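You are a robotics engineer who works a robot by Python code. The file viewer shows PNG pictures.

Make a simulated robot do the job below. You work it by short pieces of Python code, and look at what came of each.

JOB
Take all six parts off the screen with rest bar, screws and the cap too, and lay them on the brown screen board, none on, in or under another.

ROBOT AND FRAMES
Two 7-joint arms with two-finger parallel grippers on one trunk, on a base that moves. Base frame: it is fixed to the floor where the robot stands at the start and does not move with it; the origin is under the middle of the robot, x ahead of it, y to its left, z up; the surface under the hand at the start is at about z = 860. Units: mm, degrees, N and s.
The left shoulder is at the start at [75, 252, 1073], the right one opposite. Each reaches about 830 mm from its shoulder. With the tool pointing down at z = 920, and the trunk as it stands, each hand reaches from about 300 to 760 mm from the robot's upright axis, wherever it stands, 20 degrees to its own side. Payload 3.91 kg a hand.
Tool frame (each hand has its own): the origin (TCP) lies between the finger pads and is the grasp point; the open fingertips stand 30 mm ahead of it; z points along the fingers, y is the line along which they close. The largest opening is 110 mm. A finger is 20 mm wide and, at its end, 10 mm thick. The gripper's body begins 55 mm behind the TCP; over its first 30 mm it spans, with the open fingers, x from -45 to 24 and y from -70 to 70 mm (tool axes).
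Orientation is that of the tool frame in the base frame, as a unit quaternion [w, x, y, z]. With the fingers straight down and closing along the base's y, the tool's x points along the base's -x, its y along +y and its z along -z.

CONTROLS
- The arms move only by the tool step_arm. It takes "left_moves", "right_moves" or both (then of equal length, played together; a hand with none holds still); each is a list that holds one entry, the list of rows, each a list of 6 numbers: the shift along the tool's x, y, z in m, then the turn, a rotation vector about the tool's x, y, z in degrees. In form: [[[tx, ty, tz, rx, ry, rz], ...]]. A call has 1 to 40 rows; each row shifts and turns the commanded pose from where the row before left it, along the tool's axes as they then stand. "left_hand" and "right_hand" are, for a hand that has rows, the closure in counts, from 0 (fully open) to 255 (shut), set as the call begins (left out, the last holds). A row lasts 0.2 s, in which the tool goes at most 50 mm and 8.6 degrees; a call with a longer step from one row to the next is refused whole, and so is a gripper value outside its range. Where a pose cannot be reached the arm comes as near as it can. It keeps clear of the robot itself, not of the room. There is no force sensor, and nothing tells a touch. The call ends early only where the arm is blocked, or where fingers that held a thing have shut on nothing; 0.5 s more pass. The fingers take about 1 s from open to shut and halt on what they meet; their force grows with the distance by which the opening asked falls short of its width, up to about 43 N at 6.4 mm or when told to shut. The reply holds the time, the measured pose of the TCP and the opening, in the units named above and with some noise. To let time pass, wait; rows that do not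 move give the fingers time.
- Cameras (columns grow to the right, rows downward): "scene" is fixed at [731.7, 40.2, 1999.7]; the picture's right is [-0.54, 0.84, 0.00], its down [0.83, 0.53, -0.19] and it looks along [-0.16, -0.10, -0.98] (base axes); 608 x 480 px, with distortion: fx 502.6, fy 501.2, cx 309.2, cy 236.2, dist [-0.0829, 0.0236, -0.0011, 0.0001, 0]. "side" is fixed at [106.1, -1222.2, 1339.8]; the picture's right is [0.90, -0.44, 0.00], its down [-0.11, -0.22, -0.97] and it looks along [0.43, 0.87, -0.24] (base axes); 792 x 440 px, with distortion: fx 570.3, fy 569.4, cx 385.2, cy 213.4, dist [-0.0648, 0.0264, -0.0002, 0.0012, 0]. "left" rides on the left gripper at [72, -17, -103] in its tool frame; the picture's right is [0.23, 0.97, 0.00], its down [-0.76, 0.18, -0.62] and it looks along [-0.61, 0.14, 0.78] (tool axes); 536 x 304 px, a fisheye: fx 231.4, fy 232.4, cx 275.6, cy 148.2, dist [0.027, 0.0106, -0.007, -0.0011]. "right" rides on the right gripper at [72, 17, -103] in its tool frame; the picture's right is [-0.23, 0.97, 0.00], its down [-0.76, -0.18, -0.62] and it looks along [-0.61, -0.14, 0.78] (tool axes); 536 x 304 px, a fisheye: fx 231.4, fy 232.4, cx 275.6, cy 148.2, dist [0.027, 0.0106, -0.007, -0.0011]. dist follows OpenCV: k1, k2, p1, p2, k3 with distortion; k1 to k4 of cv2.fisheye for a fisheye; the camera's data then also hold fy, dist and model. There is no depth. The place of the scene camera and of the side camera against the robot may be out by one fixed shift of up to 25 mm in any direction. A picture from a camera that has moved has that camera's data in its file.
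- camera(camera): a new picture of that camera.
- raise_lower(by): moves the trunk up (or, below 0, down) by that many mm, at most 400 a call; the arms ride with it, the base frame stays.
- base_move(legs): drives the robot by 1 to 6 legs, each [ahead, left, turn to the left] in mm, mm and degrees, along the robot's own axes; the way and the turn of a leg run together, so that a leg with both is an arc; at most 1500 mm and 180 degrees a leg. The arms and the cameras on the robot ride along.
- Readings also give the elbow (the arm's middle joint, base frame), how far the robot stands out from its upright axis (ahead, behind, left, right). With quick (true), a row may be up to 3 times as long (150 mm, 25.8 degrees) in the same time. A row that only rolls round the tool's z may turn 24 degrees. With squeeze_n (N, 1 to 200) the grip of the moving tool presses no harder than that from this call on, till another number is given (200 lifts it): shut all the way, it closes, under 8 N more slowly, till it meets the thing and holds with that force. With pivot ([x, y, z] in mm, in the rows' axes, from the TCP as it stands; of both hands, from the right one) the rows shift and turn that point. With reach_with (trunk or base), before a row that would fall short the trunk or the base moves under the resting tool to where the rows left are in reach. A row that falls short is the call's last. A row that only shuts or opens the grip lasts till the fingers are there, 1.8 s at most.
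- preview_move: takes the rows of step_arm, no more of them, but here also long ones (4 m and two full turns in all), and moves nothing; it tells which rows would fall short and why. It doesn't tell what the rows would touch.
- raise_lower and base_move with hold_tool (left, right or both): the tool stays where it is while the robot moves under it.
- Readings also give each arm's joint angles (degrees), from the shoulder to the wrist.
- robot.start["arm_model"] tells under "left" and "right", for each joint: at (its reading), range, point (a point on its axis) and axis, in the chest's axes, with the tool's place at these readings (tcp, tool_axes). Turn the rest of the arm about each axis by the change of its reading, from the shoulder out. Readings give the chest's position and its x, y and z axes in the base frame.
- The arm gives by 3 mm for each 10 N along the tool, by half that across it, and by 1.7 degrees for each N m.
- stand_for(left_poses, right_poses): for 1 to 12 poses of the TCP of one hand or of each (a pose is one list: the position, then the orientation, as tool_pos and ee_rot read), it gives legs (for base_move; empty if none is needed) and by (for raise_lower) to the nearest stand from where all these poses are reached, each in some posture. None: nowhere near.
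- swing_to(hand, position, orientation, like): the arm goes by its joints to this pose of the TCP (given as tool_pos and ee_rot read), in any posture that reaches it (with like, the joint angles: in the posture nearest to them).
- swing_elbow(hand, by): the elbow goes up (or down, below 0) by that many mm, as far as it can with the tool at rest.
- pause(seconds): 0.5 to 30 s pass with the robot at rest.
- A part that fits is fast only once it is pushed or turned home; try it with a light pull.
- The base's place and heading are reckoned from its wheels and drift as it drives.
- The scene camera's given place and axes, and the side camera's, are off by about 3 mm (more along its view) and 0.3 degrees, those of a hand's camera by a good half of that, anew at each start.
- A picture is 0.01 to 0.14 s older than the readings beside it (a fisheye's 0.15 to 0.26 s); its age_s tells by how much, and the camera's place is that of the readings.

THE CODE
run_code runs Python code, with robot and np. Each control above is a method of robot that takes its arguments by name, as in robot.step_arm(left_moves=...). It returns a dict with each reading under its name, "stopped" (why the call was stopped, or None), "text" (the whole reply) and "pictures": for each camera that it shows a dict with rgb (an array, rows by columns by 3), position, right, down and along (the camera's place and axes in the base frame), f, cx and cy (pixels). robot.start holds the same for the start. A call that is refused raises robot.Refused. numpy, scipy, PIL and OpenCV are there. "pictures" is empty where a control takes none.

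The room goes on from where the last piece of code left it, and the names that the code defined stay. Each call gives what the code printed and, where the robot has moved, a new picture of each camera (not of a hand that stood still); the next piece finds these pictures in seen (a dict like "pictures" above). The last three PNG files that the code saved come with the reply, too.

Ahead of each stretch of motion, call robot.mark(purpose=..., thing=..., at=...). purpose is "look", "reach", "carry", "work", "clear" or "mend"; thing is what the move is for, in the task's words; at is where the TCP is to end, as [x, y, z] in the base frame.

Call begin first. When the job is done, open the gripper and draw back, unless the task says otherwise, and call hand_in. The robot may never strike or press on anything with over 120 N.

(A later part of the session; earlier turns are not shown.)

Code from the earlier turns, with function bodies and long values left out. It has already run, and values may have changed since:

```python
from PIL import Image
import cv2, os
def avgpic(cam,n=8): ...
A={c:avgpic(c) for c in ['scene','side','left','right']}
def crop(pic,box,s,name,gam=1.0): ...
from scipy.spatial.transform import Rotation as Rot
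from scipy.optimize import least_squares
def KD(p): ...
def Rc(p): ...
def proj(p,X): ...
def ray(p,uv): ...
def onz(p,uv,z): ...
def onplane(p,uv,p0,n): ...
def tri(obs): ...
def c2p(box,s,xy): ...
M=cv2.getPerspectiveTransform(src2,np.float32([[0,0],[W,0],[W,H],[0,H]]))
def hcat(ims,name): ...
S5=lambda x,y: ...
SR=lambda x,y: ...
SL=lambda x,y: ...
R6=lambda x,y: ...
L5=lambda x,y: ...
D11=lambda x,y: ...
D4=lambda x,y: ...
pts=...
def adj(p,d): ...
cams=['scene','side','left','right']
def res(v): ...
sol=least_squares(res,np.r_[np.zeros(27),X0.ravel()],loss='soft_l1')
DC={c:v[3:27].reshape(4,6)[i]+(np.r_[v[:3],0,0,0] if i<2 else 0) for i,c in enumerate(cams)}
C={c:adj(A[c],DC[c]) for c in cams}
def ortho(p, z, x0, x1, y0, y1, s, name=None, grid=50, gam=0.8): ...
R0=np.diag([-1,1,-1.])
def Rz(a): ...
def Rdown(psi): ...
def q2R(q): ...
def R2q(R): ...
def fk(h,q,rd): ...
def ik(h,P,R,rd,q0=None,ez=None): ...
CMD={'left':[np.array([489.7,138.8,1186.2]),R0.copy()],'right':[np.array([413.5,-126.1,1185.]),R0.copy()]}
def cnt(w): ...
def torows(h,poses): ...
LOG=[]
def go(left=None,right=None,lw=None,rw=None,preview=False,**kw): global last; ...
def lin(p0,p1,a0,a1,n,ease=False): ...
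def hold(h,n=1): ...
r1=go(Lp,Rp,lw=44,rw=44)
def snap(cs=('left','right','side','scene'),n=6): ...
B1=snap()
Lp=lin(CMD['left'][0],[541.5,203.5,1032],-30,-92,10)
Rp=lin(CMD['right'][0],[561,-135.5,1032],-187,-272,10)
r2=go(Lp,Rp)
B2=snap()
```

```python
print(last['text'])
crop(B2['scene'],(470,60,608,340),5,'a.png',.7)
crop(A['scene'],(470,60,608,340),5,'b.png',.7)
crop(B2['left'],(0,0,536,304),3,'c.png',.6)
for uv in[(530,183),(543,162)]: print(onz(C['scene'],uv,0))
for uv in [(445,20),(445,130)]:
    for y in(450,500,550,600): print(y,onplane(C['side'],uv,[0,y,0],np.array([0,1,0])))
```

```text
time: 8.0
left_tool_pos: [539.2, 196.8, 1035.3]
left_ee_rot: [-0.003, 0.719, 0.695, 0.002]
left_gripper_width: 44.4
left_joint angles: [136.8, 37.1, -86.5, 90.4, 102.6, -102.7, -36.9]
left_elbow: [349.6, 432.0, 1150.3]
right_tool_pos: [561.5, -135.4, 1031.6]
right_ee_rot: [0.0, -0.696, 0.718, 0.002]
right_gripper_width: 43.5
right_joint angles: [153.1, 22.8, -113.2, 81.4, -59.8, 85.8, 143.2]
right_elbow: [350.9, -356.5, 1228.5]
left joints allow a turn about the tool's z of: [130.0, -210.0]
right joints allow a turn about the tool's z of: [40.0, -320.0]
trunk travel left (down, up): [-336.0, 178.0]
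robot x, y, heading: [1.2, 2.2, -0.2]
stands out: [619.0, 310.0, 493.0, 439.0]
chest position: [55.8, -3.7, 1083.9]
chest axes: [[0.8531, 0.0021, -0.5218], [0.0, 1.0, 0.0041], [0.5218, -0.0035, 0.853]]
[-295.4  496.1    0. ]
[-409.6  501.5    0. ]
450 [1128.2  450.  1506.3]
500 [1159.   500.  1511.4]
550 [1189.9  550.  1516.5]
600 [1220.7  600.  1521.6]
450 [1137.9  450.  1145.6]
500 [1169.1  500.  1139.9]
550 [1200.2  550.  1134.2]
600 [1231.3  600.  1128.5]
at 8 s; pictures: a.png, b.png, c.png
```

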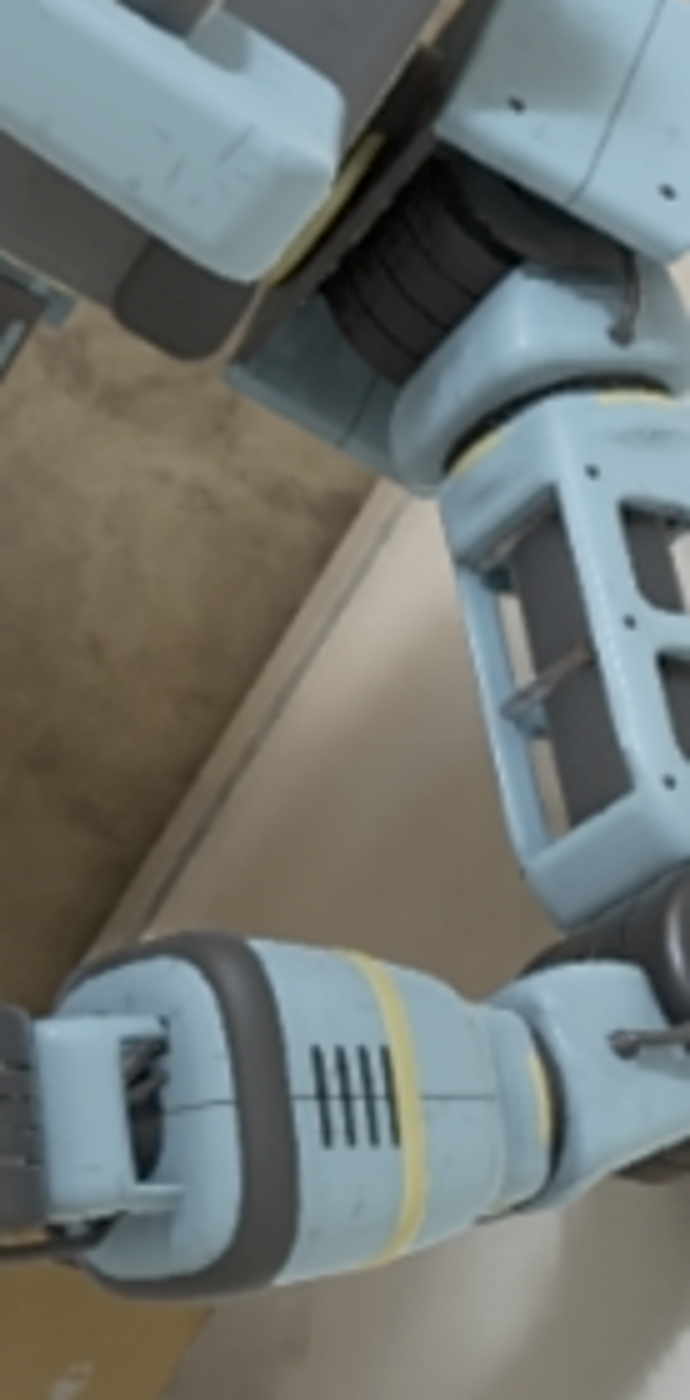

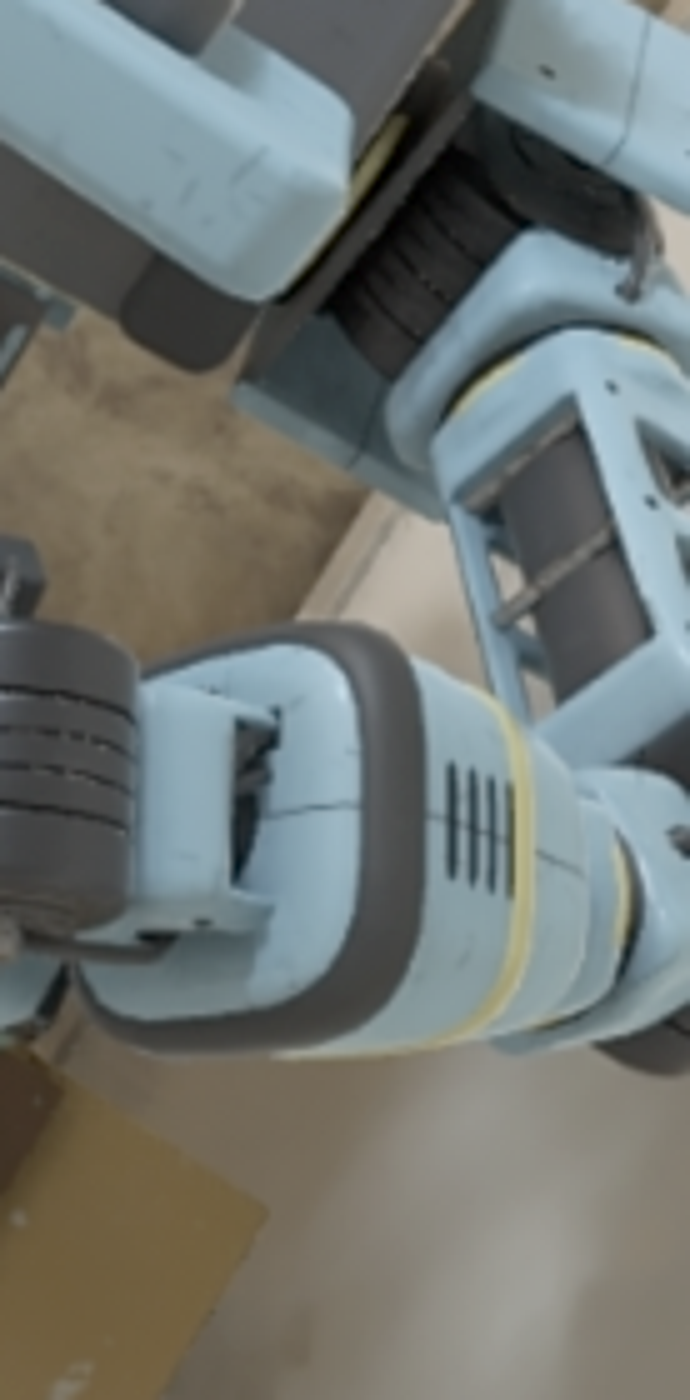

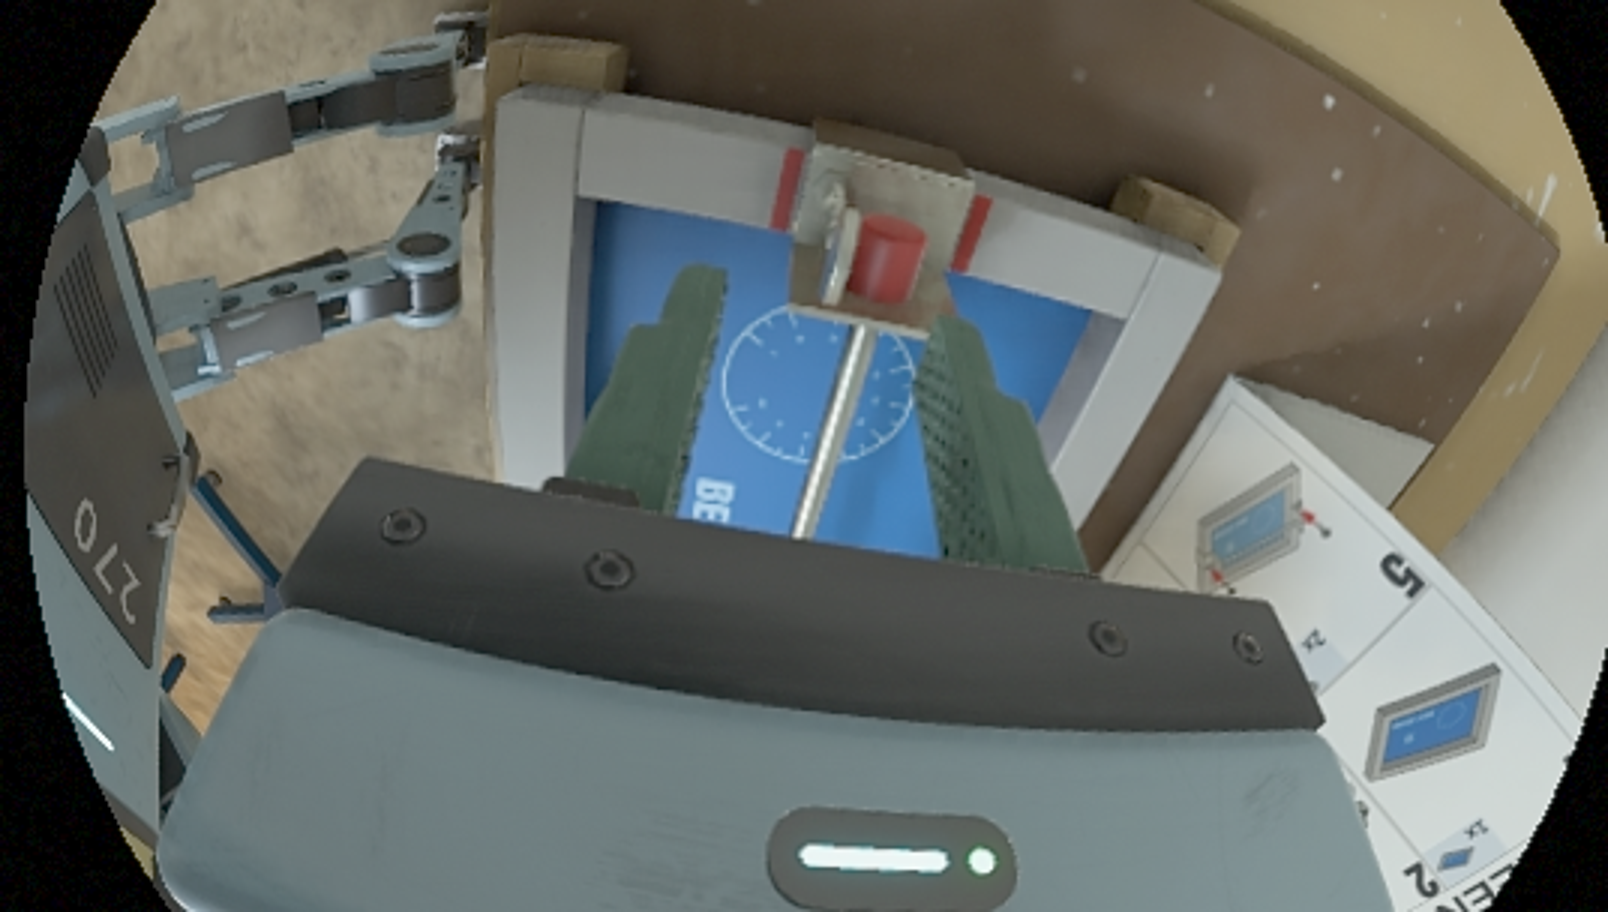

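```python
import copy
for dy in(0,-100,-150,-200):
    rd=copy.deepcopy({k:robot.start[k] for k in('chest axes','chest position')}); rd['chest position'][1]+=dy
    print('dy',dy)
    for h,Ps in(('left',[[542,203,1002],[560,245,975],[560,270,925],[470,270,900],[650,260,900],[550,-40,975]]),('right',[[561,-136,1002],[540,-330,975],[480,-300,900]])):
        for Pp in Ps:
            o=[]
            for ez in(1050,1100,1150,1200):
                q,e,el=ik(h,np.array(Pp),R0,rd,q0=last[h+'_joint angles'],ez=ez); o.append('%d(j6 %d j7 %d e%d)'%(el[1],q[5],q[6],e))
            print('  ',h,Pp,o)
for uv in[(490,150),(485,108),(455,172),(490,185),(505,235)]: print(onz(B1['right'],uv,30))
for uv in[(372,168),(410,200)]: print('foot',onz(C['scene'],uv,20))
ortho(B2['scene'],0,-900,700,-1100,600,.6,'a.png',grid=100)
crop(B1['right'],(0,0,536,304),3,'b.png',.8)
```

```text
dy 0
   left [542, 203, 1002] ['420(j6 -114 j7 56 e0)', '431(j6 -107 j7 56 e0)', '435(j6 -96 j7 55 e0)', '427(j6 -86 j7 51 e0)']
   left [560, 245, 975] ['440(j6 -112 j7 48 e0)', '452(j6 -101 j7 49 e0)', '452(j6 -91 j7 47 e0)', '438(j6 -81 j7 44 e0)']
   left [560, 270, 925] ['466(j6 -102 j7 46 e0)', '471(j6 -92 j7 46 e0)', '463(j6 -82 j7 44 e0)', '442(j6 -71 j7 40 e0)']
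   left [470, 270, 900] ['512(j6 -97 j7 58 e0)', '514(j6 -87 j7 57 e0)', '505(j6 -77 j7 56 e0)', '485(j6 -67 j7 54 e0)']
   left [650, 260, 900] ['396(j6 -98 j7 31 e0)', '398(j6 -87 j7 32 e0)', '382(j6 -76 j7 29 e0)', '343(j6 -65 j7 20 e0)']
   left [550, -40, 975] ['207(j6 -113 j7 65 e0)', '225(j6 -102 j7 67 e0)', '229(j6 -91 j7 66 e0)', '216(j6 -80 j7 61 e0)']
   right [561, -136, 1002] ['-360(j6 114 j7 238 e0)', '-372(j6 107 j7 239 e0)', '-378(j6 96 j7 237 e0)', '-370(j6 86 j7 234 e0)']
   right [540, -330, 975] ['-493(j6 112 j7 220 e0)', '-503(j6 101 j7 220 e0)', '-501(j6 91 j7 219 e0)', '-486(j6 81 j7 215 e0)']
   right [480, -300, 900] ['-522(j6 97 j7 232 e0)', '-523(j6 87 j7 232 e0)', '-514(j6 77 j7 230 e0)', '-494(j6 67 j7 228 e0)']
dy -100
   left [542, 203, 1002] ['377(j6 -114 j7 44 e0)', '386(j6 -107 j7 44 e0)', '388(j6 -96 j7 42 e0)', '377(j6 -86 j7 39 e0)']
   left [560, 245, 975] ['387(j6 -112 j7 35 e0)', '398(j6 -101 j7 36 e0)', '395(j6 -91 j7 34 e0)', '379(j6 -81 j7 31 e0)']
   left [560, 270, 925] ['406(j6 -102 j7 32 e0)', '410(j6 -92 j7 32 e0)', '402(j6 -82 j7 30 e0)', '380(j6 -71 j7 26 e0)']
   left [470, 270, 900] ['451(j6 -97 j7 41 e0)', '451(j6 -87 j7 41 e0)', '442(j6 -77 j7 40 e0)', '425(j6 -68 j7 38 e0)']
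   left [650, 260, 900] ['336(j6 -98 j7 19 e0)', '338(j6 -87 j7 20 e0)', '321(j6 -76 j7 16 e0)', '295(j6 -68 j7 10 e0)']
   left [550, -40, 975] ['206(j6 -112 j7 65 e0)', '222(j6 -102 j7 66 e0)', '224(j6 -91 j7 64 e0)', '214(j6 -81 j7 61 e0)']
   right [561, -136, 1002] ['-373(j6 114 j7 243 e0)', '-386(j6 107 j7 244 e0)', '-394(j6 96 j7 243 e0)', '-387(j6 86 j7 239 e0)']
   right [540, -330, 975] ['-542(j6 112 j7 233 e0)', '-555(j6 101 j7 233 e0)', '-554(j6 91 j7 232 e0)', '-542(j6 81 j7 228 e0)']
   right [480, -300, 900] ['-566(j6 97 j7 246 e0)', '-568(j6 87 j7 246 e0)', '-559(j6 77 j7 244 e0)', '-540(j6 67 j7 242 e0)']
dy -150
   left [542, 203, 1002] ['348(j6 -114 j7 37 e0)', '356(j6 -107 j7 37 e0)', '356(j6 -96 j7 35 e0)', '344(j6 -86 j7 32 e0)']
   left [560, 245, 975] ['353(j6 -112 j7 28 e0)', '363(j6 -101 j7 28 e0)', '359(j6 -91 j7 27 e0)', '343(j6 -81 j7 23 e0)']
   left [560, 270, 925] ['369(j6 -102 j7 24 e0)', '372(j6 -92 j7 25 e0)', '364(j6 -82 j7 23 e0)', '341(j6 -71 j7 18 e0)']
   left [470, 270, 900] ['411(j6 -97 j7 33 e0)', '412(j6 -87 j7 33 e0)', '403(j6 -77 j7 31 e0)', '395(j6 -73 j7 30 e0)']
   left [650, 260, 900] ['296(j6 -98 j7 12 e0)', '299(j6 -87 j7 12 e0)', '279(j6 -75 j7 8 e0)', '262(j6 -70 j7 4 e0)']
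   left [550, -40, 975] ['200(j6 -112 j7 62 e0)', '215(j6 -101 j7 63 e0)', '216(j6 -91 j7 61 e0)', '205(j6 -81 j7 58 e0)']
   right [561, -136, 1002] ['-374(j6 114 j7 243 e0)', '-387(j6 107 j7 244 e0)', '-396(j6 96 j7 243 e0)', '-388(j6 85 j7 239 e0)']
   right [540, -330, 975] ['-559(j6 112 j7 239 e0)', '-572(j6 101 j7 239 e0)', '-573(j6 91 j7 237 e0)', '-561(j6 81 j7 234 e0)']
   right [480, -300, 900] ['-580(j6 97 j7 251 e0)', '-582(j6 87 j7 251 e0)', '-573(j6 77 j7 250 e0)', '-554(j6 67 j7 247 e0)']
dy -200
   left [542, 203, 1002] ['313(j6 -114 j7 29 e0)', '321(j6 -107 j7 29 e0)', '320(j6 -96 j7 28 e0)', '306(j6 -86 j7 24 e0)']
   left [560, 245, 975] ['313(j6 -113 j7 19 e0)', '323(j6 -102 j7 20 e0)', '319(j6 -91 j7 19 e0)', '301(j6 -81 j7 15 e0)']
   left [560, 270, 925] ['327(j6 -102 j7 16 e0)', '330(j6 -92 j7 16 e0)', '321(j6 -81 j7 15 e0)', '301(j6 -72 j7 11 e0)']
   left [470, 270, 900] ['368(j6 -97 j7 24 e0)', '369(j6 -87 j7 24 e0)', '359(j6 -77 j7 22 e0)', '358(j6 -76 j7 22 e0)']
   left [650, 260, 900] ['249(j6 -99 j7 3 e0)', '252(j6 -87 j7 4 e0)', '228(j6 -75 j7 -1 e0)', '223(j6 -73 j7 -2 e0)']
   left [550, -40, 975] ['189(j6 -112 j7 59 e0)', '203(j6 -101 j7 59 e0)', '204(j6 -91 j7 57 e0)', '193(j6 -81 j7 54 e0)']
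   right [561, -136, 1002] ['-370(j6 114 j7 240 e0)', '-383(j6 108 j7 242 e0)', '-392(j6 96 j7 242 e0)', '-383(j6 85 j7 237 e0)']
   right [540, -330, 975] ['-571(j6 112 j7 243 e0)', '-585(j6 101 j7 243 e0)', '-587(j6 91 j7 242 e0)', '-576(j6 81 j7 238 e0)']
   right [480, -300, 900] ['-588(j6 97 j7 256 e0)', '-591(j6 87 j7 256 e0)', '-583(j6 77 j7 254 e0)', '-563(j6 67 j7 251 e0)']
[ -895.7 -1597.8    30. ]
[ -405.6 -1398.6    30. ]
[-1017.  -1219.3    30. ]
[-1487.1 -1816.8    30. ]
[-3645.6 -3151.9    30. ]
foot [ 15.2 -98.   20. ]
foot [ 49.4 103.3  20. ]
at 8 s; pictures: a.png, b.png
```

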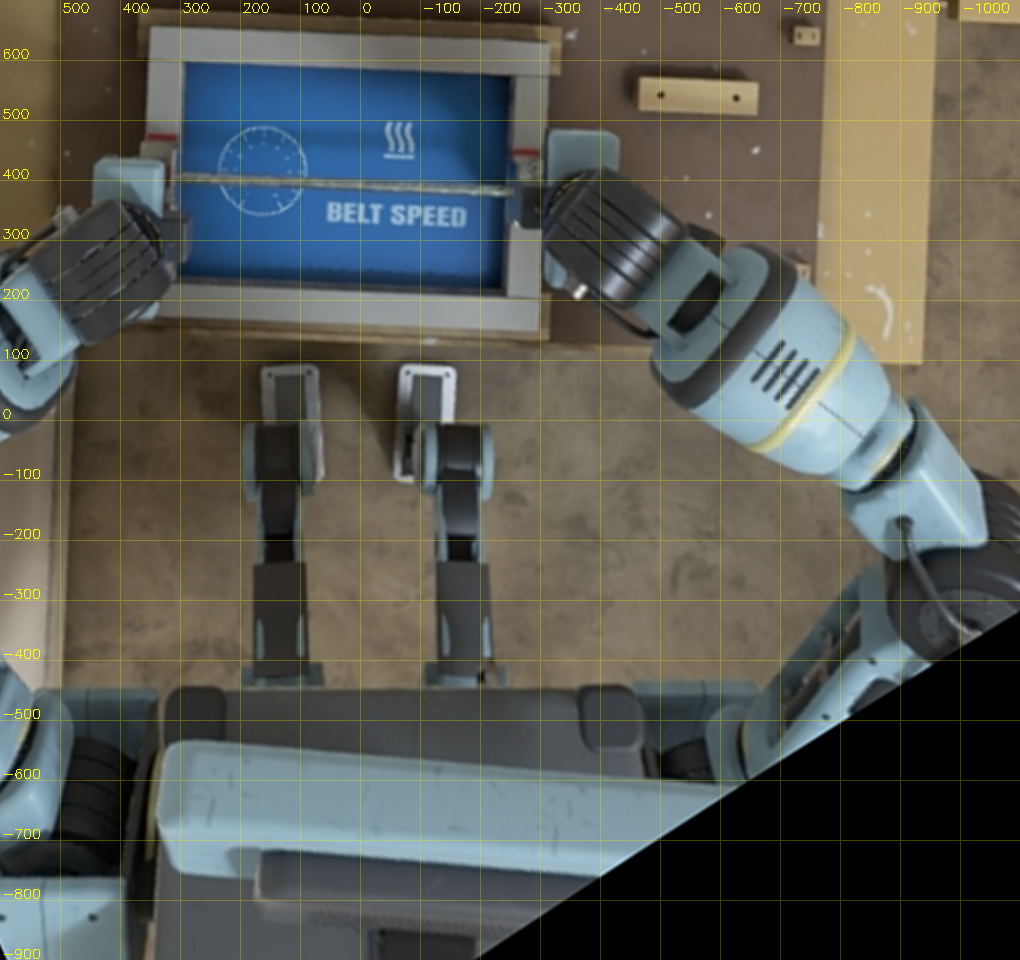

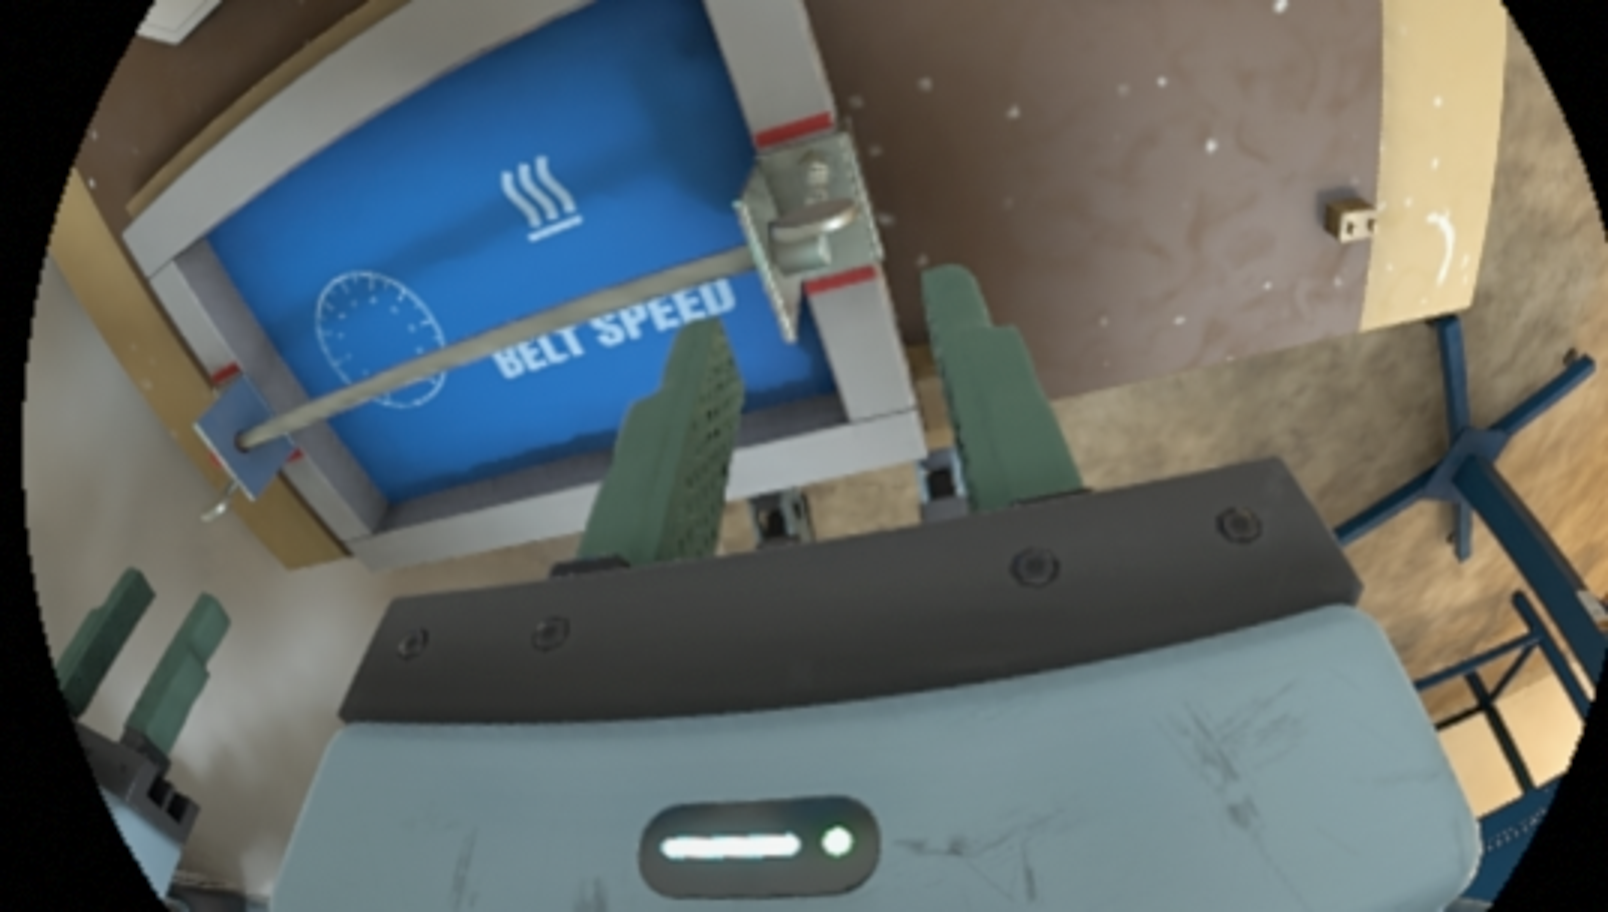

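```python
robot.mark(purpose='mend',thing='left elbow off the wall',at=[541,203,1032])
last=robot.base_move(legs=[[0,-150,0]],hold_tool='both'); print(last['text'])
```

```text
time: 10.9
left_tool_pos: [541.4, 196.2, 1033.3]
left_ee_rot: [-0.002, 0.719, 0.695, 0.001]
left_gripper_width: 44.4
left_joint angles: [136.4, 37.2, -86.1, 90.4, 102.4, -102.9, -36.8]
left_elbow: [349.8, 424.4, 1146.2]
right_tool_pos: [562.2, -133.6, 1029.9]
right_ee_rot: [0.0, -0.696, 0.718, 0.002]
right_gripper_width: 43.5
right_joint angles: [152.9, 22.4, -113.1, 81.2, -59.9, 85.7, 143.5]
right_elbow: [353.8, -355.9, 1230.8]
trunk travel left (down, up): [-337.0, 177.0]
robot x, y, heading: [-2.4, -6.3, 0.0]
stands out: [619.0, 310.0, 497.0, 434.0]
chest position: [57.1, -6.6, 1084.7]
chest axes: [[0.8528, 0.0004, -0.5222], [0.0007, 1.0, 0.0019], [0.5222, -0.002, 0.8528]]
stopped in leg 1: the robot was blocked; the commanded pose is now the measured one
at 11 s; pictures: scene, side
```

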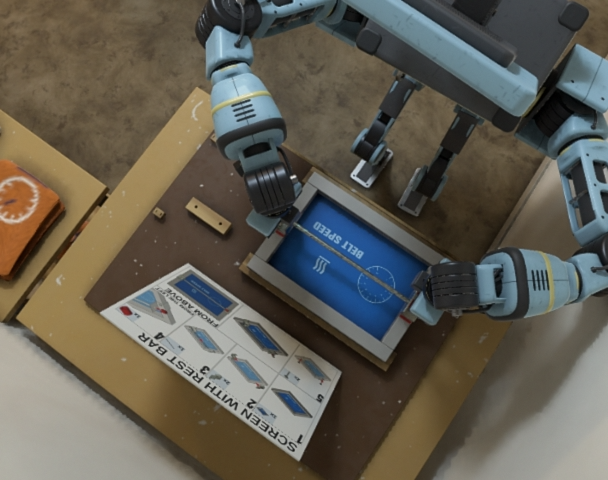

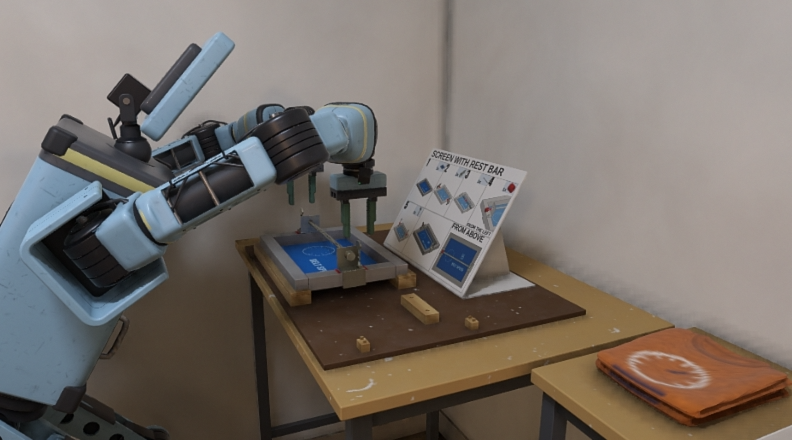

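```python
def resync(h,r=None):
    r=r or last
    CMD[h]=[(np.array(r[h+'_tool_pos'])+fk(h,r[h+'_joint angles'],r)[0])/2,q2R(r[h+'_ee_rot'])]
resync('left');resync('right'); print(CMD)
robot.mark(purpose='mend',thing='left elbow off the wall',at=[545,135,1048])
r=go(lin(CMD['left'][0],[545,135,1048],-92,-92,4))
print(r['left_elbow'],r['stands out'],r['chest position'],r['chest axes'])
if not r['stopped'] and r['stands out'][2]<465:
    last=robot.base_move(legs=[[0,-145,0]],hold_tool='both'); print(last['text'])
```

```text
{'left': [array([ 541.6,  195.8, 1033.2]), array([[ 0.,  1., -0.],
       [ 1., -0.,  0.],
       [ 0., -0., -1.]])], 'right': [array([ 562.3, -134.4, 1030.6]), array([[-0., -1., -0.],
       [-1.,  0.,  0.],
       [-0.,  0., -1.]])]}
left t 12.2 pos [545.0, 137.9, 1045.7] err [ 0.   2.9 -2.3] rot [0.  0.3 0.1] w 44.4 q [137.0, 28.1, -84.6, 85.4, 103.1, -103.7, -32.3]
[370.1, 381.1, 1158.4] [620.0, 309.0, 452.0, 431.0] [58.6, -2.8, 1083.9] [[0.8521, -0.0006, -0.5233], [0.0008, 1.0, 0.0], [0.5233, -0.0004, 0.8521]]
time: 15.6
left_tool_pos: [546.0, 139.4, 1046.5]
left_ee_rot: [-0.002, 0.719, 0.695, -0.002]
left_gripper_width: 44.4
left_joint angles: [137.6, 46.1, -85.5, 88.6, 101.3, -106.3, -47.3]
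left_elbow: [317.4, 322.6, 1145.7]
right_tool_pos: [564.1, -130.8, 1031.3]
right_ee_rot: [-0.002, -0.695, 0.719, 0.001]
right_gripper_width: 43.5
right_joint angles: [149.1, 0.7, -109.1, 63.1, -57.1, 87.5, 148.7]
right_elbow: [372.8, -373.3, 1219.7]
trunk travel left (down, up): [-337.0, 178.0]
robot x, y, heading: [4.8, -144.1, -0.1]
stands out: [621.0, 309.0, 541.0, 316.0]
chest position: [57.8, -146.9, 1083.7]
chest axes: [[0.8519, -0.0018, -0.5236], [0.0024, 1.0, 0.0005], [0.5236, -0.0017, 0.8519]]
at 16 s; pictures: scene, right, left, side
```

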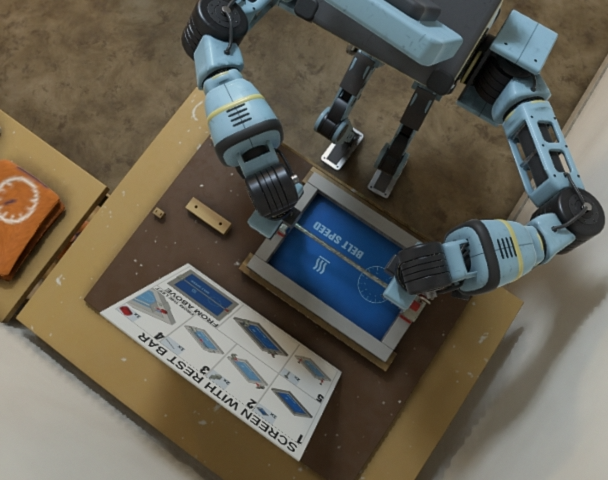

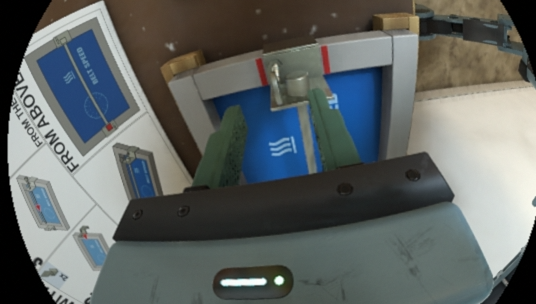

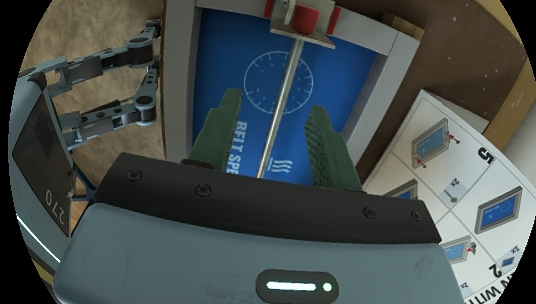

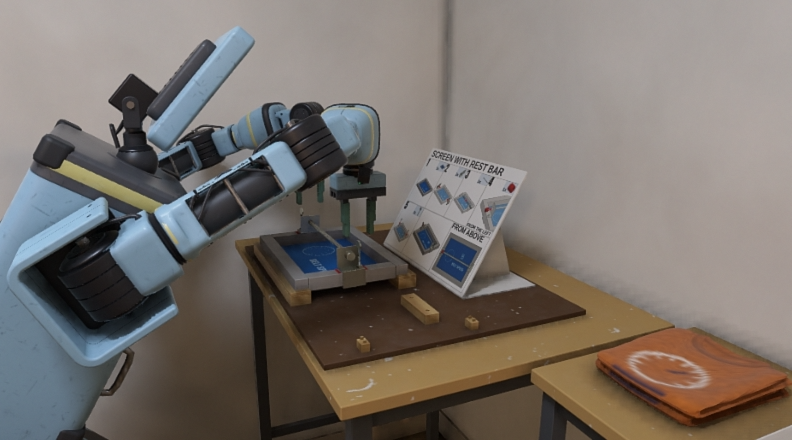

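```python
resync('left');resync('right')
CMD['left'][1]=Rdown(-92);CMD['right'][1]=Rdown(-272)
B3=snap()
robot.mark(purpose='reach',thing='screws',at=[542,203,1002])
r=go(lin(CMD['left'][0],[542,203,1030],-92,-92,4))
print(r['left_elbow'],r['stands out'],r['chest position'],r['right_tool_pos'])
B4=snap()
crop(B4['left'],(215,30,335,135),10,'a.png',.7)
crop(B4['right'],(215,30,335,135),10,'b.png',.9)
hcat([crop(B3['left'],(255,0,355,60),8,None,.7),crop(B3['left'],(400,110,480,220),8,None,.8)],'c.png')
```

```text
left t 17.0 pos [540.0, 205.1, 1029.5] err [-2.   2.1 -0.5] rot [0.  0.3 0.1] w 44.4 q [135.5, 54.0, -84.8, 89.3, 98.5, -106.7, -55.0]
[289.0, 358.2, 1130.4] [621.0, 309.0, 573.0, 315.0] [57.9, -146.5, 1083.7] [564.2, -130.6, 1031.2]
at 17 s; pictures: scene, left, side, a.png, b.png, c.png
```

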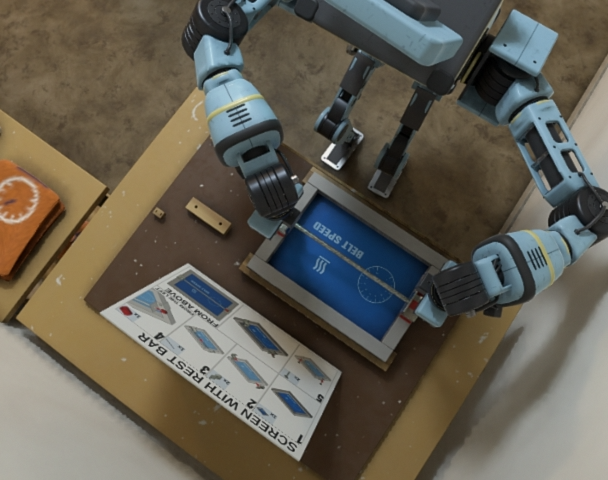

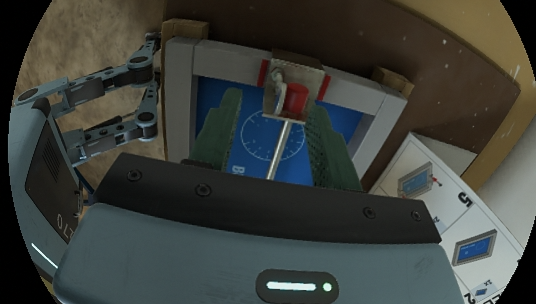

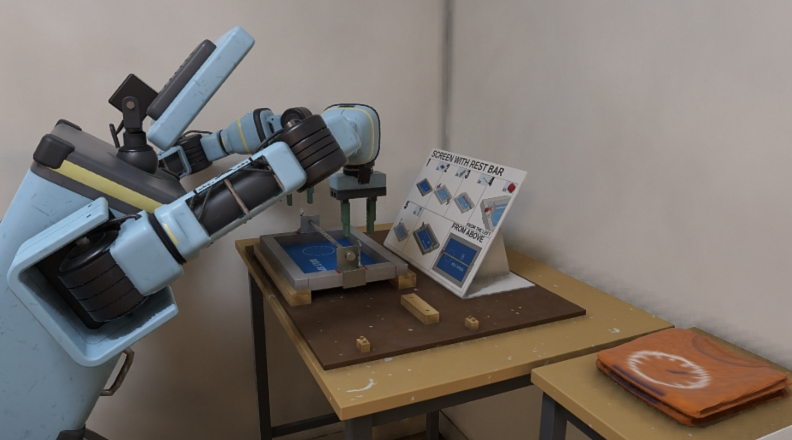

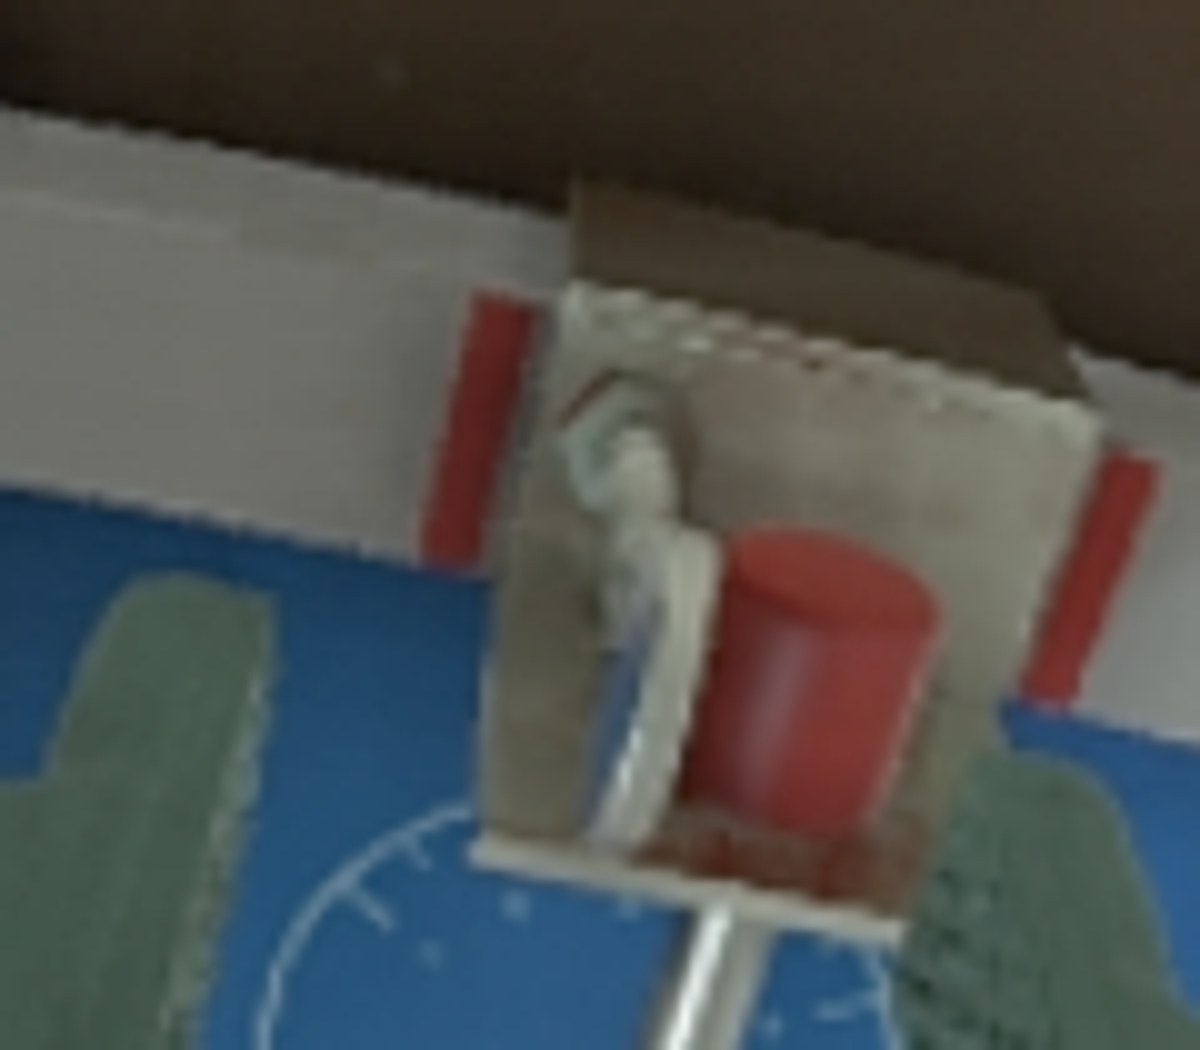

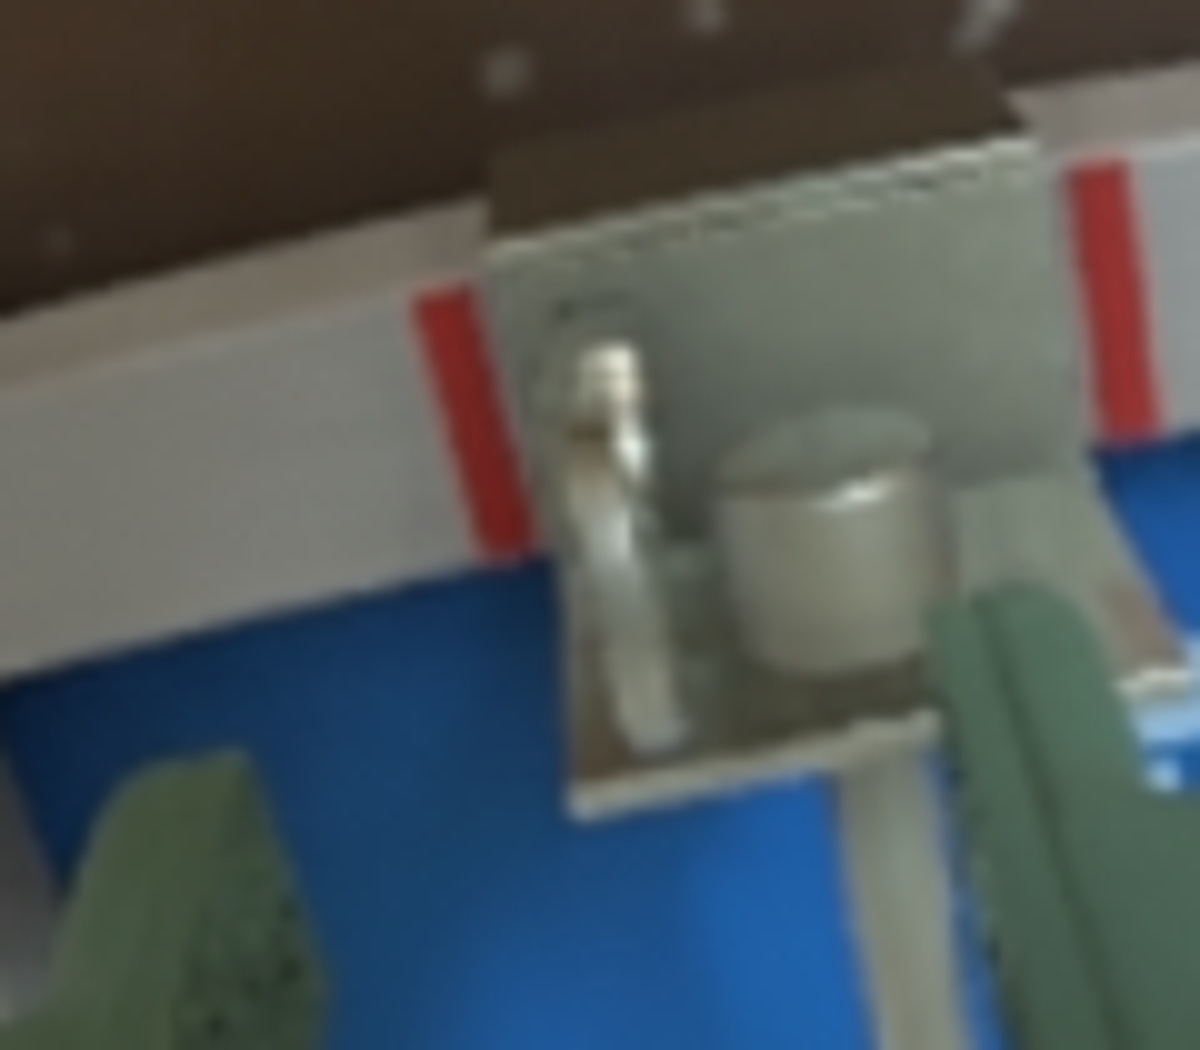

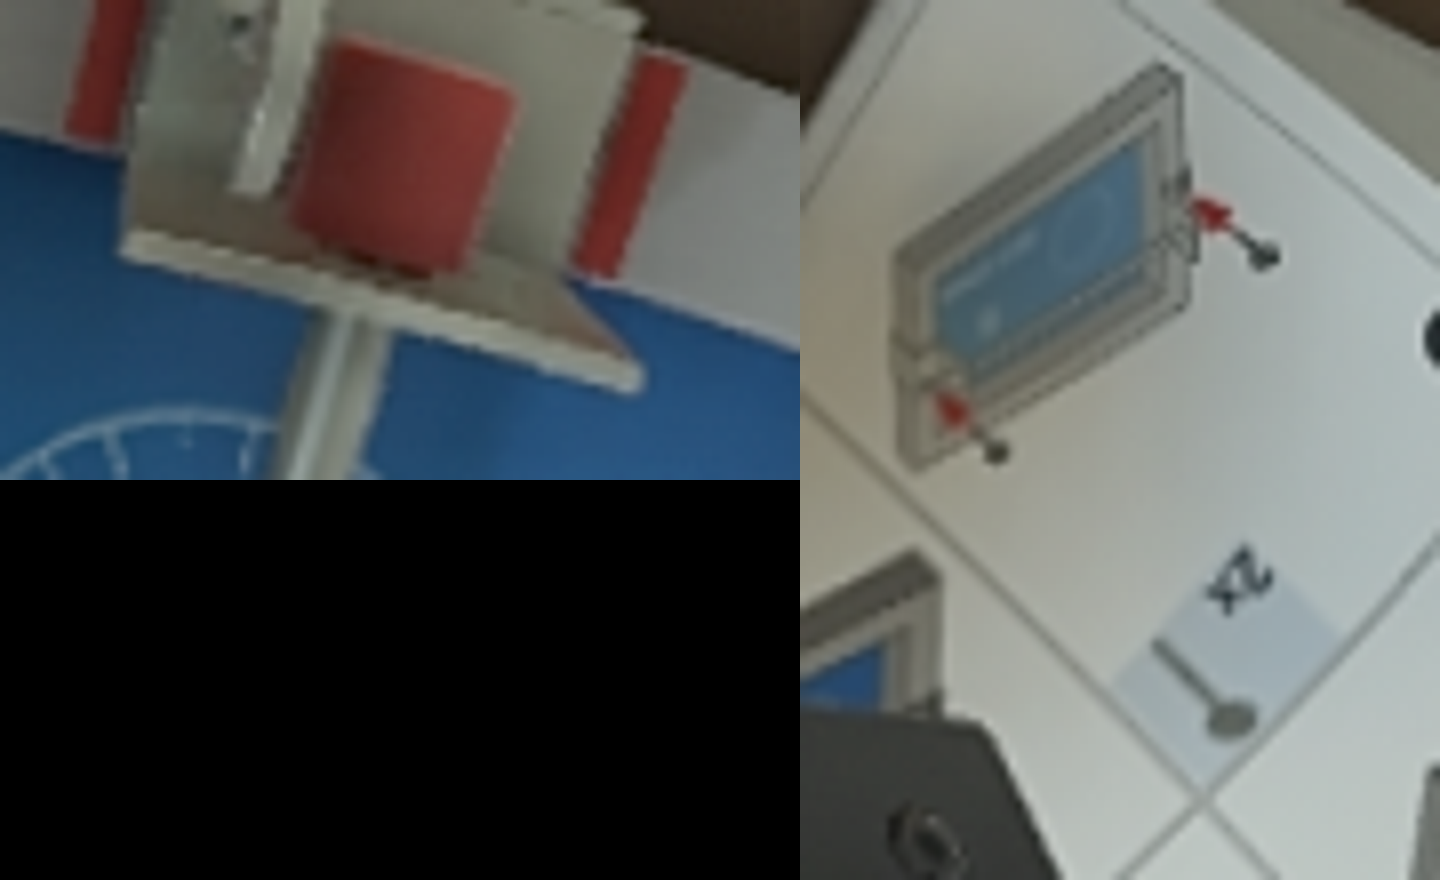

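```python
par0=dict(cx=551,cy=34,cz=921,yaw=-2.2,Ly=179,Lx=129,pw=30,ri=26,ro=32,rv0=-29,rv1=-1,cw=25,cv=3,ct=4,cb=-29,pv=-30,pt=48,su=16,sv=-9,sw=58,bw=30,capv=-8,headv=-12,nutw=9,fw=10,dx=0,dy=0,dyaw=0)
def lp(n,g):
    T={'a1':(g['ro'],g['rv0'],0),'a2':(g['ro'],g['rv1'],0),'a3':(g['ri'],g['rv1'],0),'a4':(g['ri'],g['rv0'],0),
    'b1':(-g['ri'],g['rv0'],0),'b2':(-g['ri'],g['rv1'],0),'b3':(-g['ro'],g['rv1'],0),'b4':(-g['ro'],g['rv0'],0),
    'ct+':(g['cw'],g['cv'],g['ct']),'ct-':(-g['cw'],g['cv'],g['ct']),'cb+':(g['cw'],g['cv'],g['cb']),'cb-':(-g['cw'],g['cv'],g['cb']),
    'p+':(g['cw'],g['pv'],g['pt']),'p-':(-g['cw'],g['pv'],g['pt']),'s':(g['su'],g['sv'],g['sw']),'nut':(g['su'],g['sv'],g['nutw']),'cap':(0,g['capv'],g['bw']),'head':(0,g['headv'],g['bw']),
    'F+':(g['Lx'],0,0),'F-':(-g['Lx'],0,0),'I+':(g['Lx']-g['pw'],-g['pw'],0),'I-':(g['pw']-g['Lx'],-g['pw'],0)}
    return T[n]
def W(side,uvw,g=None,new=True):
    g=g or G; s=1 if side=='L' else -1; uvw=np.array(uvw,float)
    p=np.stack([-s*uvw[...,0],s*(g['Ly']+uvw[...,1]),uvw[...,2]],-1)
    return p@Rz(g['yaw']+new*g['dyaw']).T+np.array([g['cx']+new*g['dx'],g['cy']+new*g['dy'],g['cz']])
def ob(side,box,s,**k): return [(side,n.replace('P','+').replace('M','-'),c2p(box,s,xy)) for n,xy in k.items()]
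views=[
(B1['left'],'left',0,ob('L',(220,30),10,a1=(449,233),a2=(710,172),a3=(722,221),a4=(462,284),b1=(588,728),b2=(826,681),b3=(833,720),b4=(600,770),ctP=(765,243),ctM=(852,668),pP=(424,472),pM=(561,938),s=(675,548))),
(B1['right'],'right',0,ob('R',(215,25),10,a1=(362,195),a2=(617,120),a3=(630,168),a4=(377,247),b1=(530,697),b2=(765,632),b3=(775,672),b4=(545,736),ctP=(680,188),ctM=(795,608),pP=(305,425),pM=(490,890),s=(562,487))+ob('R',(0,0),3,FM=(924,455),IM=(848,420))+ob('L',(0,0),3,FM=(122,235),pM=(195,428),pP=(252,500),s=(215,510))),
(B2['left'],'left',0,ob('L',(215,30),10,a1=(416,463),a2=(472,192),a3=(533,203),a4=(473,474),b1=(1019,598),b2=(1106,346),b3=(1162,362),b4=(1072,612),ctP=(567,175),ctM=(1100,298),cbP=(567,90),cbM=(1035,208),pP=(478,725),s=(655,552),cap=(830,462))+ob('L',(0,0),3,FP=(498,98),FM=(1222,268),IP=(578,197))),
(B2['right'],'right',0,ob('R',(215,30),10,a1=(481,648),a2=(412,384),a3=(470,371),a4=(537,636),b1=(1090,523),b2=(1053,258),b3=(1112,248),b4=(1147,513),ctP=(480,340),ctM=(1030,226),cbP=(487,233),cbM=(968,135),pP=(565,898),s=(615,700),head=(812,552))),
(B3['left'],'left',1,ob('L',(255,0),8,a1=(65,137),a4=(114,147),b1=(573,272),b2=(645,50),b3=(692,65),b4=(618,283),pP=(122,243),pM=(645,380),ctM=(645,17),cap=(425,68))),
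(B4['left'],'left',1,ob('L',(215,30),10,a1=(419,561),a2=(477,290),a3=(537,302),a4=(477,573),b1=(1019,698),b2=(1108,450),b3=(1163,464),b4=(1070,712),ctP=(568,280),ctM=(1106,410),cbP=(575,175),cbM=(1040,293),pP=(472,850),s=(653,690),cap=(830,578),nut=(630,452))),
(B4['right'],'right',1,ob('R',(215,30),10,a1=(483,567),a2=(412,295),a3=(472,282),a4=(540,555),b1=(1106,444),b2=(1067,167),b3=(1127,157),b4=(1163,433),ctP=(485,248),ctM=(1040,134),cbP=(490,152),cbM=(980,55),pP=(570,808),pM=(1190,675),s=(622,592),head=(824,452))),
]
mp={'NR':('R','F-'),'FR':('R','F+'),'FL':('L','F-'),'NL':('L','F+'),'iNR':('R','I-'),'iFR':('R','I+'),'iFL':('L','I-'),'iNL':('L','I+'),'scrR':('R','s'),'scrL':('L','s'),'plRn':('R','p-'),'plRf':('R','p+'),'plLn':('L','p+'),'plLf':('L','p-')}
for c in cams: views.append((A[c] if c in('left','right') else C[c],c,0,[mp[k]+(uv,) for k in mp for cc,uv in pts[k] if cc==c]))
# nominal camera in the tool frame
def toolcam(h):
    p=dict(A[h]); s=-1 if h=='left' else 1
    pos=np.array([72,17*s,-103.]); 
    al=np.array([-.6062,-.1412*s,.7827]); rt=np.array([-.2268*s,.974,0]); dn=np.cross(al,rt)
    p.update(position=pos,right=rt,down=dn,along=al); return p
fing={'left':[((1,-22.2),c2p((215,30),10,(275,597))),((1,22.2),c2p((215,30),10,(975,747))),((-1,22.2),c2p((215,30),10,(890,975)))]+[(a,c2p((100,60),4,b)) for a,b in[((1,-55),(372,86)),((1,55),(1028,223)),((-1,55),(986,313))]],
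'right':[((1,-21.9),c2p((215,30),10,(245,748))),((1,21.9),c2p((215,30),10,(922,603))),((-1,-21.9),c2p((215,30),10,(327,975)))]+[(a,c2p((100,60),4,b)) for a,b in[((1,-55),(380,222)),((-1,-55),(422,310)),((1,55),(1031,88))]]}
def campose(tc,P,R):
    q=dict(tc); q['position']=P+R@tc['position']
    for k in('right','down','along'): q[k]=R@tc[k]
    return q
def toolof(p,h):
    tc=toolcam(h); R=Rc(p).T@Rc(tc); return p['position']-R@tc['position'],R
keys=list(par0); nv=len(views)
def unpack(v):
    g=dict(zip(keys,v[:len(keys)])); M=v[len(keys):len(keys)+12].reshape(2,6); D=v[len(keys)+12:].reshape(nv,6)
    TC={h:adj(toolcam(h),M[i]) for i,h in enumerate(('left','right'))}
    cs=[];ts=[]
    for (p,h,new,o),d in zip(views,D):
        if h in TC:
            P,R=toolof(p,h); P=P+d[:3]; R=Rot.from_rotvec(np.radians(d[3:])).as_matrix()@R
            q=campose(TC[h],P,R); q['rgb']=p['rgb']; cs.append(q); ts.append((P,R))
        else: cs.append(adj(p,d)); ts.append(None)
    return g,M,D,TC,cs,ts
def res(v):
    g,M,D,TC,cs,ts=unpack(v); r=[]
    for (p,h,new,o),c,d in zip(views,cs,D):
        X=np.array([W(s,lp(n,g),g,new) for s,n,uv in o]); r+=list(((proj(c,X)-np.array([uv for s,n,uv in o]))/.45).ravel())
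        r+=list(d[:3]/(.9 if h in TC else 4))+list(d[3:]/(.12 if h in TC else .2))
    for h in TC:
        for (sx,y),uv in fing[h]: r+=list((proj(TC[h],[sx*g['fw'],y,30])[0]-uv)/.6)
    r+=list((M[:,:3]/1.3).ravel())+list((M[:,3:]/.2).ravel())+[(g['fw']-10)/.4,g['dyaw']/.4]+[(g[k]-par0[k])/20 for k in keys]
    return np.array(r)
sol=least_squares(res,np.r_[[par0[k] for k in keys],np.zeros(12+6*nv)],loss='soft_l1')
G,M,D,TC,cs,ts=unpack(sol.x)
print({k:round(float(x),1) for k,x in G.items()}); print(np.round(M,2).tolist()); print(D); print(np.sqrt(np.mean(sol.fun**2)))
for i,s,h in((5,'L','left'),(6,'R','right')): print(h,'tool',ts[i][0],'cmd',CMD[h][0],'screw',W(s,lp('s',G)),'delta',W(s,lp('s',G))-ts[i][0])
def overlay(p,box,s,curves,gam=.8):
    im=np.array(crop(p,box,s,None,gam))
    for cv_ in curves:
        u=(proj(p,cv_)+.5-np.array(box[:2]))*s
        cv2.polylines(im,[np.round(u).astype(np.int32)],False,(255,255,0),1)
    return Image.fromarray(im)
th=np.linspace(0,2*np.pi,40)
def scurves(side,new,a=12,b=9):
    return [W(side,np.stack([np.full(40,G['su']+t),G['sv']+a*np.cos(th),G['sw']+b*np.sin(th)],1),G,new) for t in(-2,2)]+[W(side,[[G['su'],G['sv'],G['ct']],[G['su'],G['sv'],G['sw']]],G,new)]
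hcat([overlay(cs[0],(255,45,315,125),9,scurves('L',0)),overlay(cs[1],(240,40,300,120),9,scurves('R',0))],'a.png')
hcat([overlay(cs[5],(255,45,315,125),9,scurves('L',1)),overlay(cs[6],(250,40,310,120),9,scurves('R',1))],'b.png')
```

```text
Traceback (most recent call last):
  File "code15", line 16, in <module>
    (B1['left'],'left',0,ob('L',(220,30),10,a1=(449,233),a2=(710,172),a3=(722,221),a4=(462,284),b1=(588,728),b2=(826,681),b3=(833,720),b4=(600,770),ctP=(765,243),ctM=(852,668),pP=(424,472),pM=(561,938),s=(675,548))),
                         ~~^^^^^^^^^^^^^^^^^^^^^^^^^^^^^^^^^^^^^^^^^^^^^^^^^^^^^^^^^^^^^^^^^^^^^^^^^^^^^^^^^^^^^^^^^^^^^^^^^^^^^^^^^^^^^^^^^^^^^^^^^^^^^^^^^^^^^^^^^^^^^^^^^^^^^^^^^^^^^^^^^^^^^^^^^^^^^^^^^^^^^^^^^^^
TypeError: ob() got multiple values for argument 's'
at 17 s; pictures: none, as the robot has not moved
```

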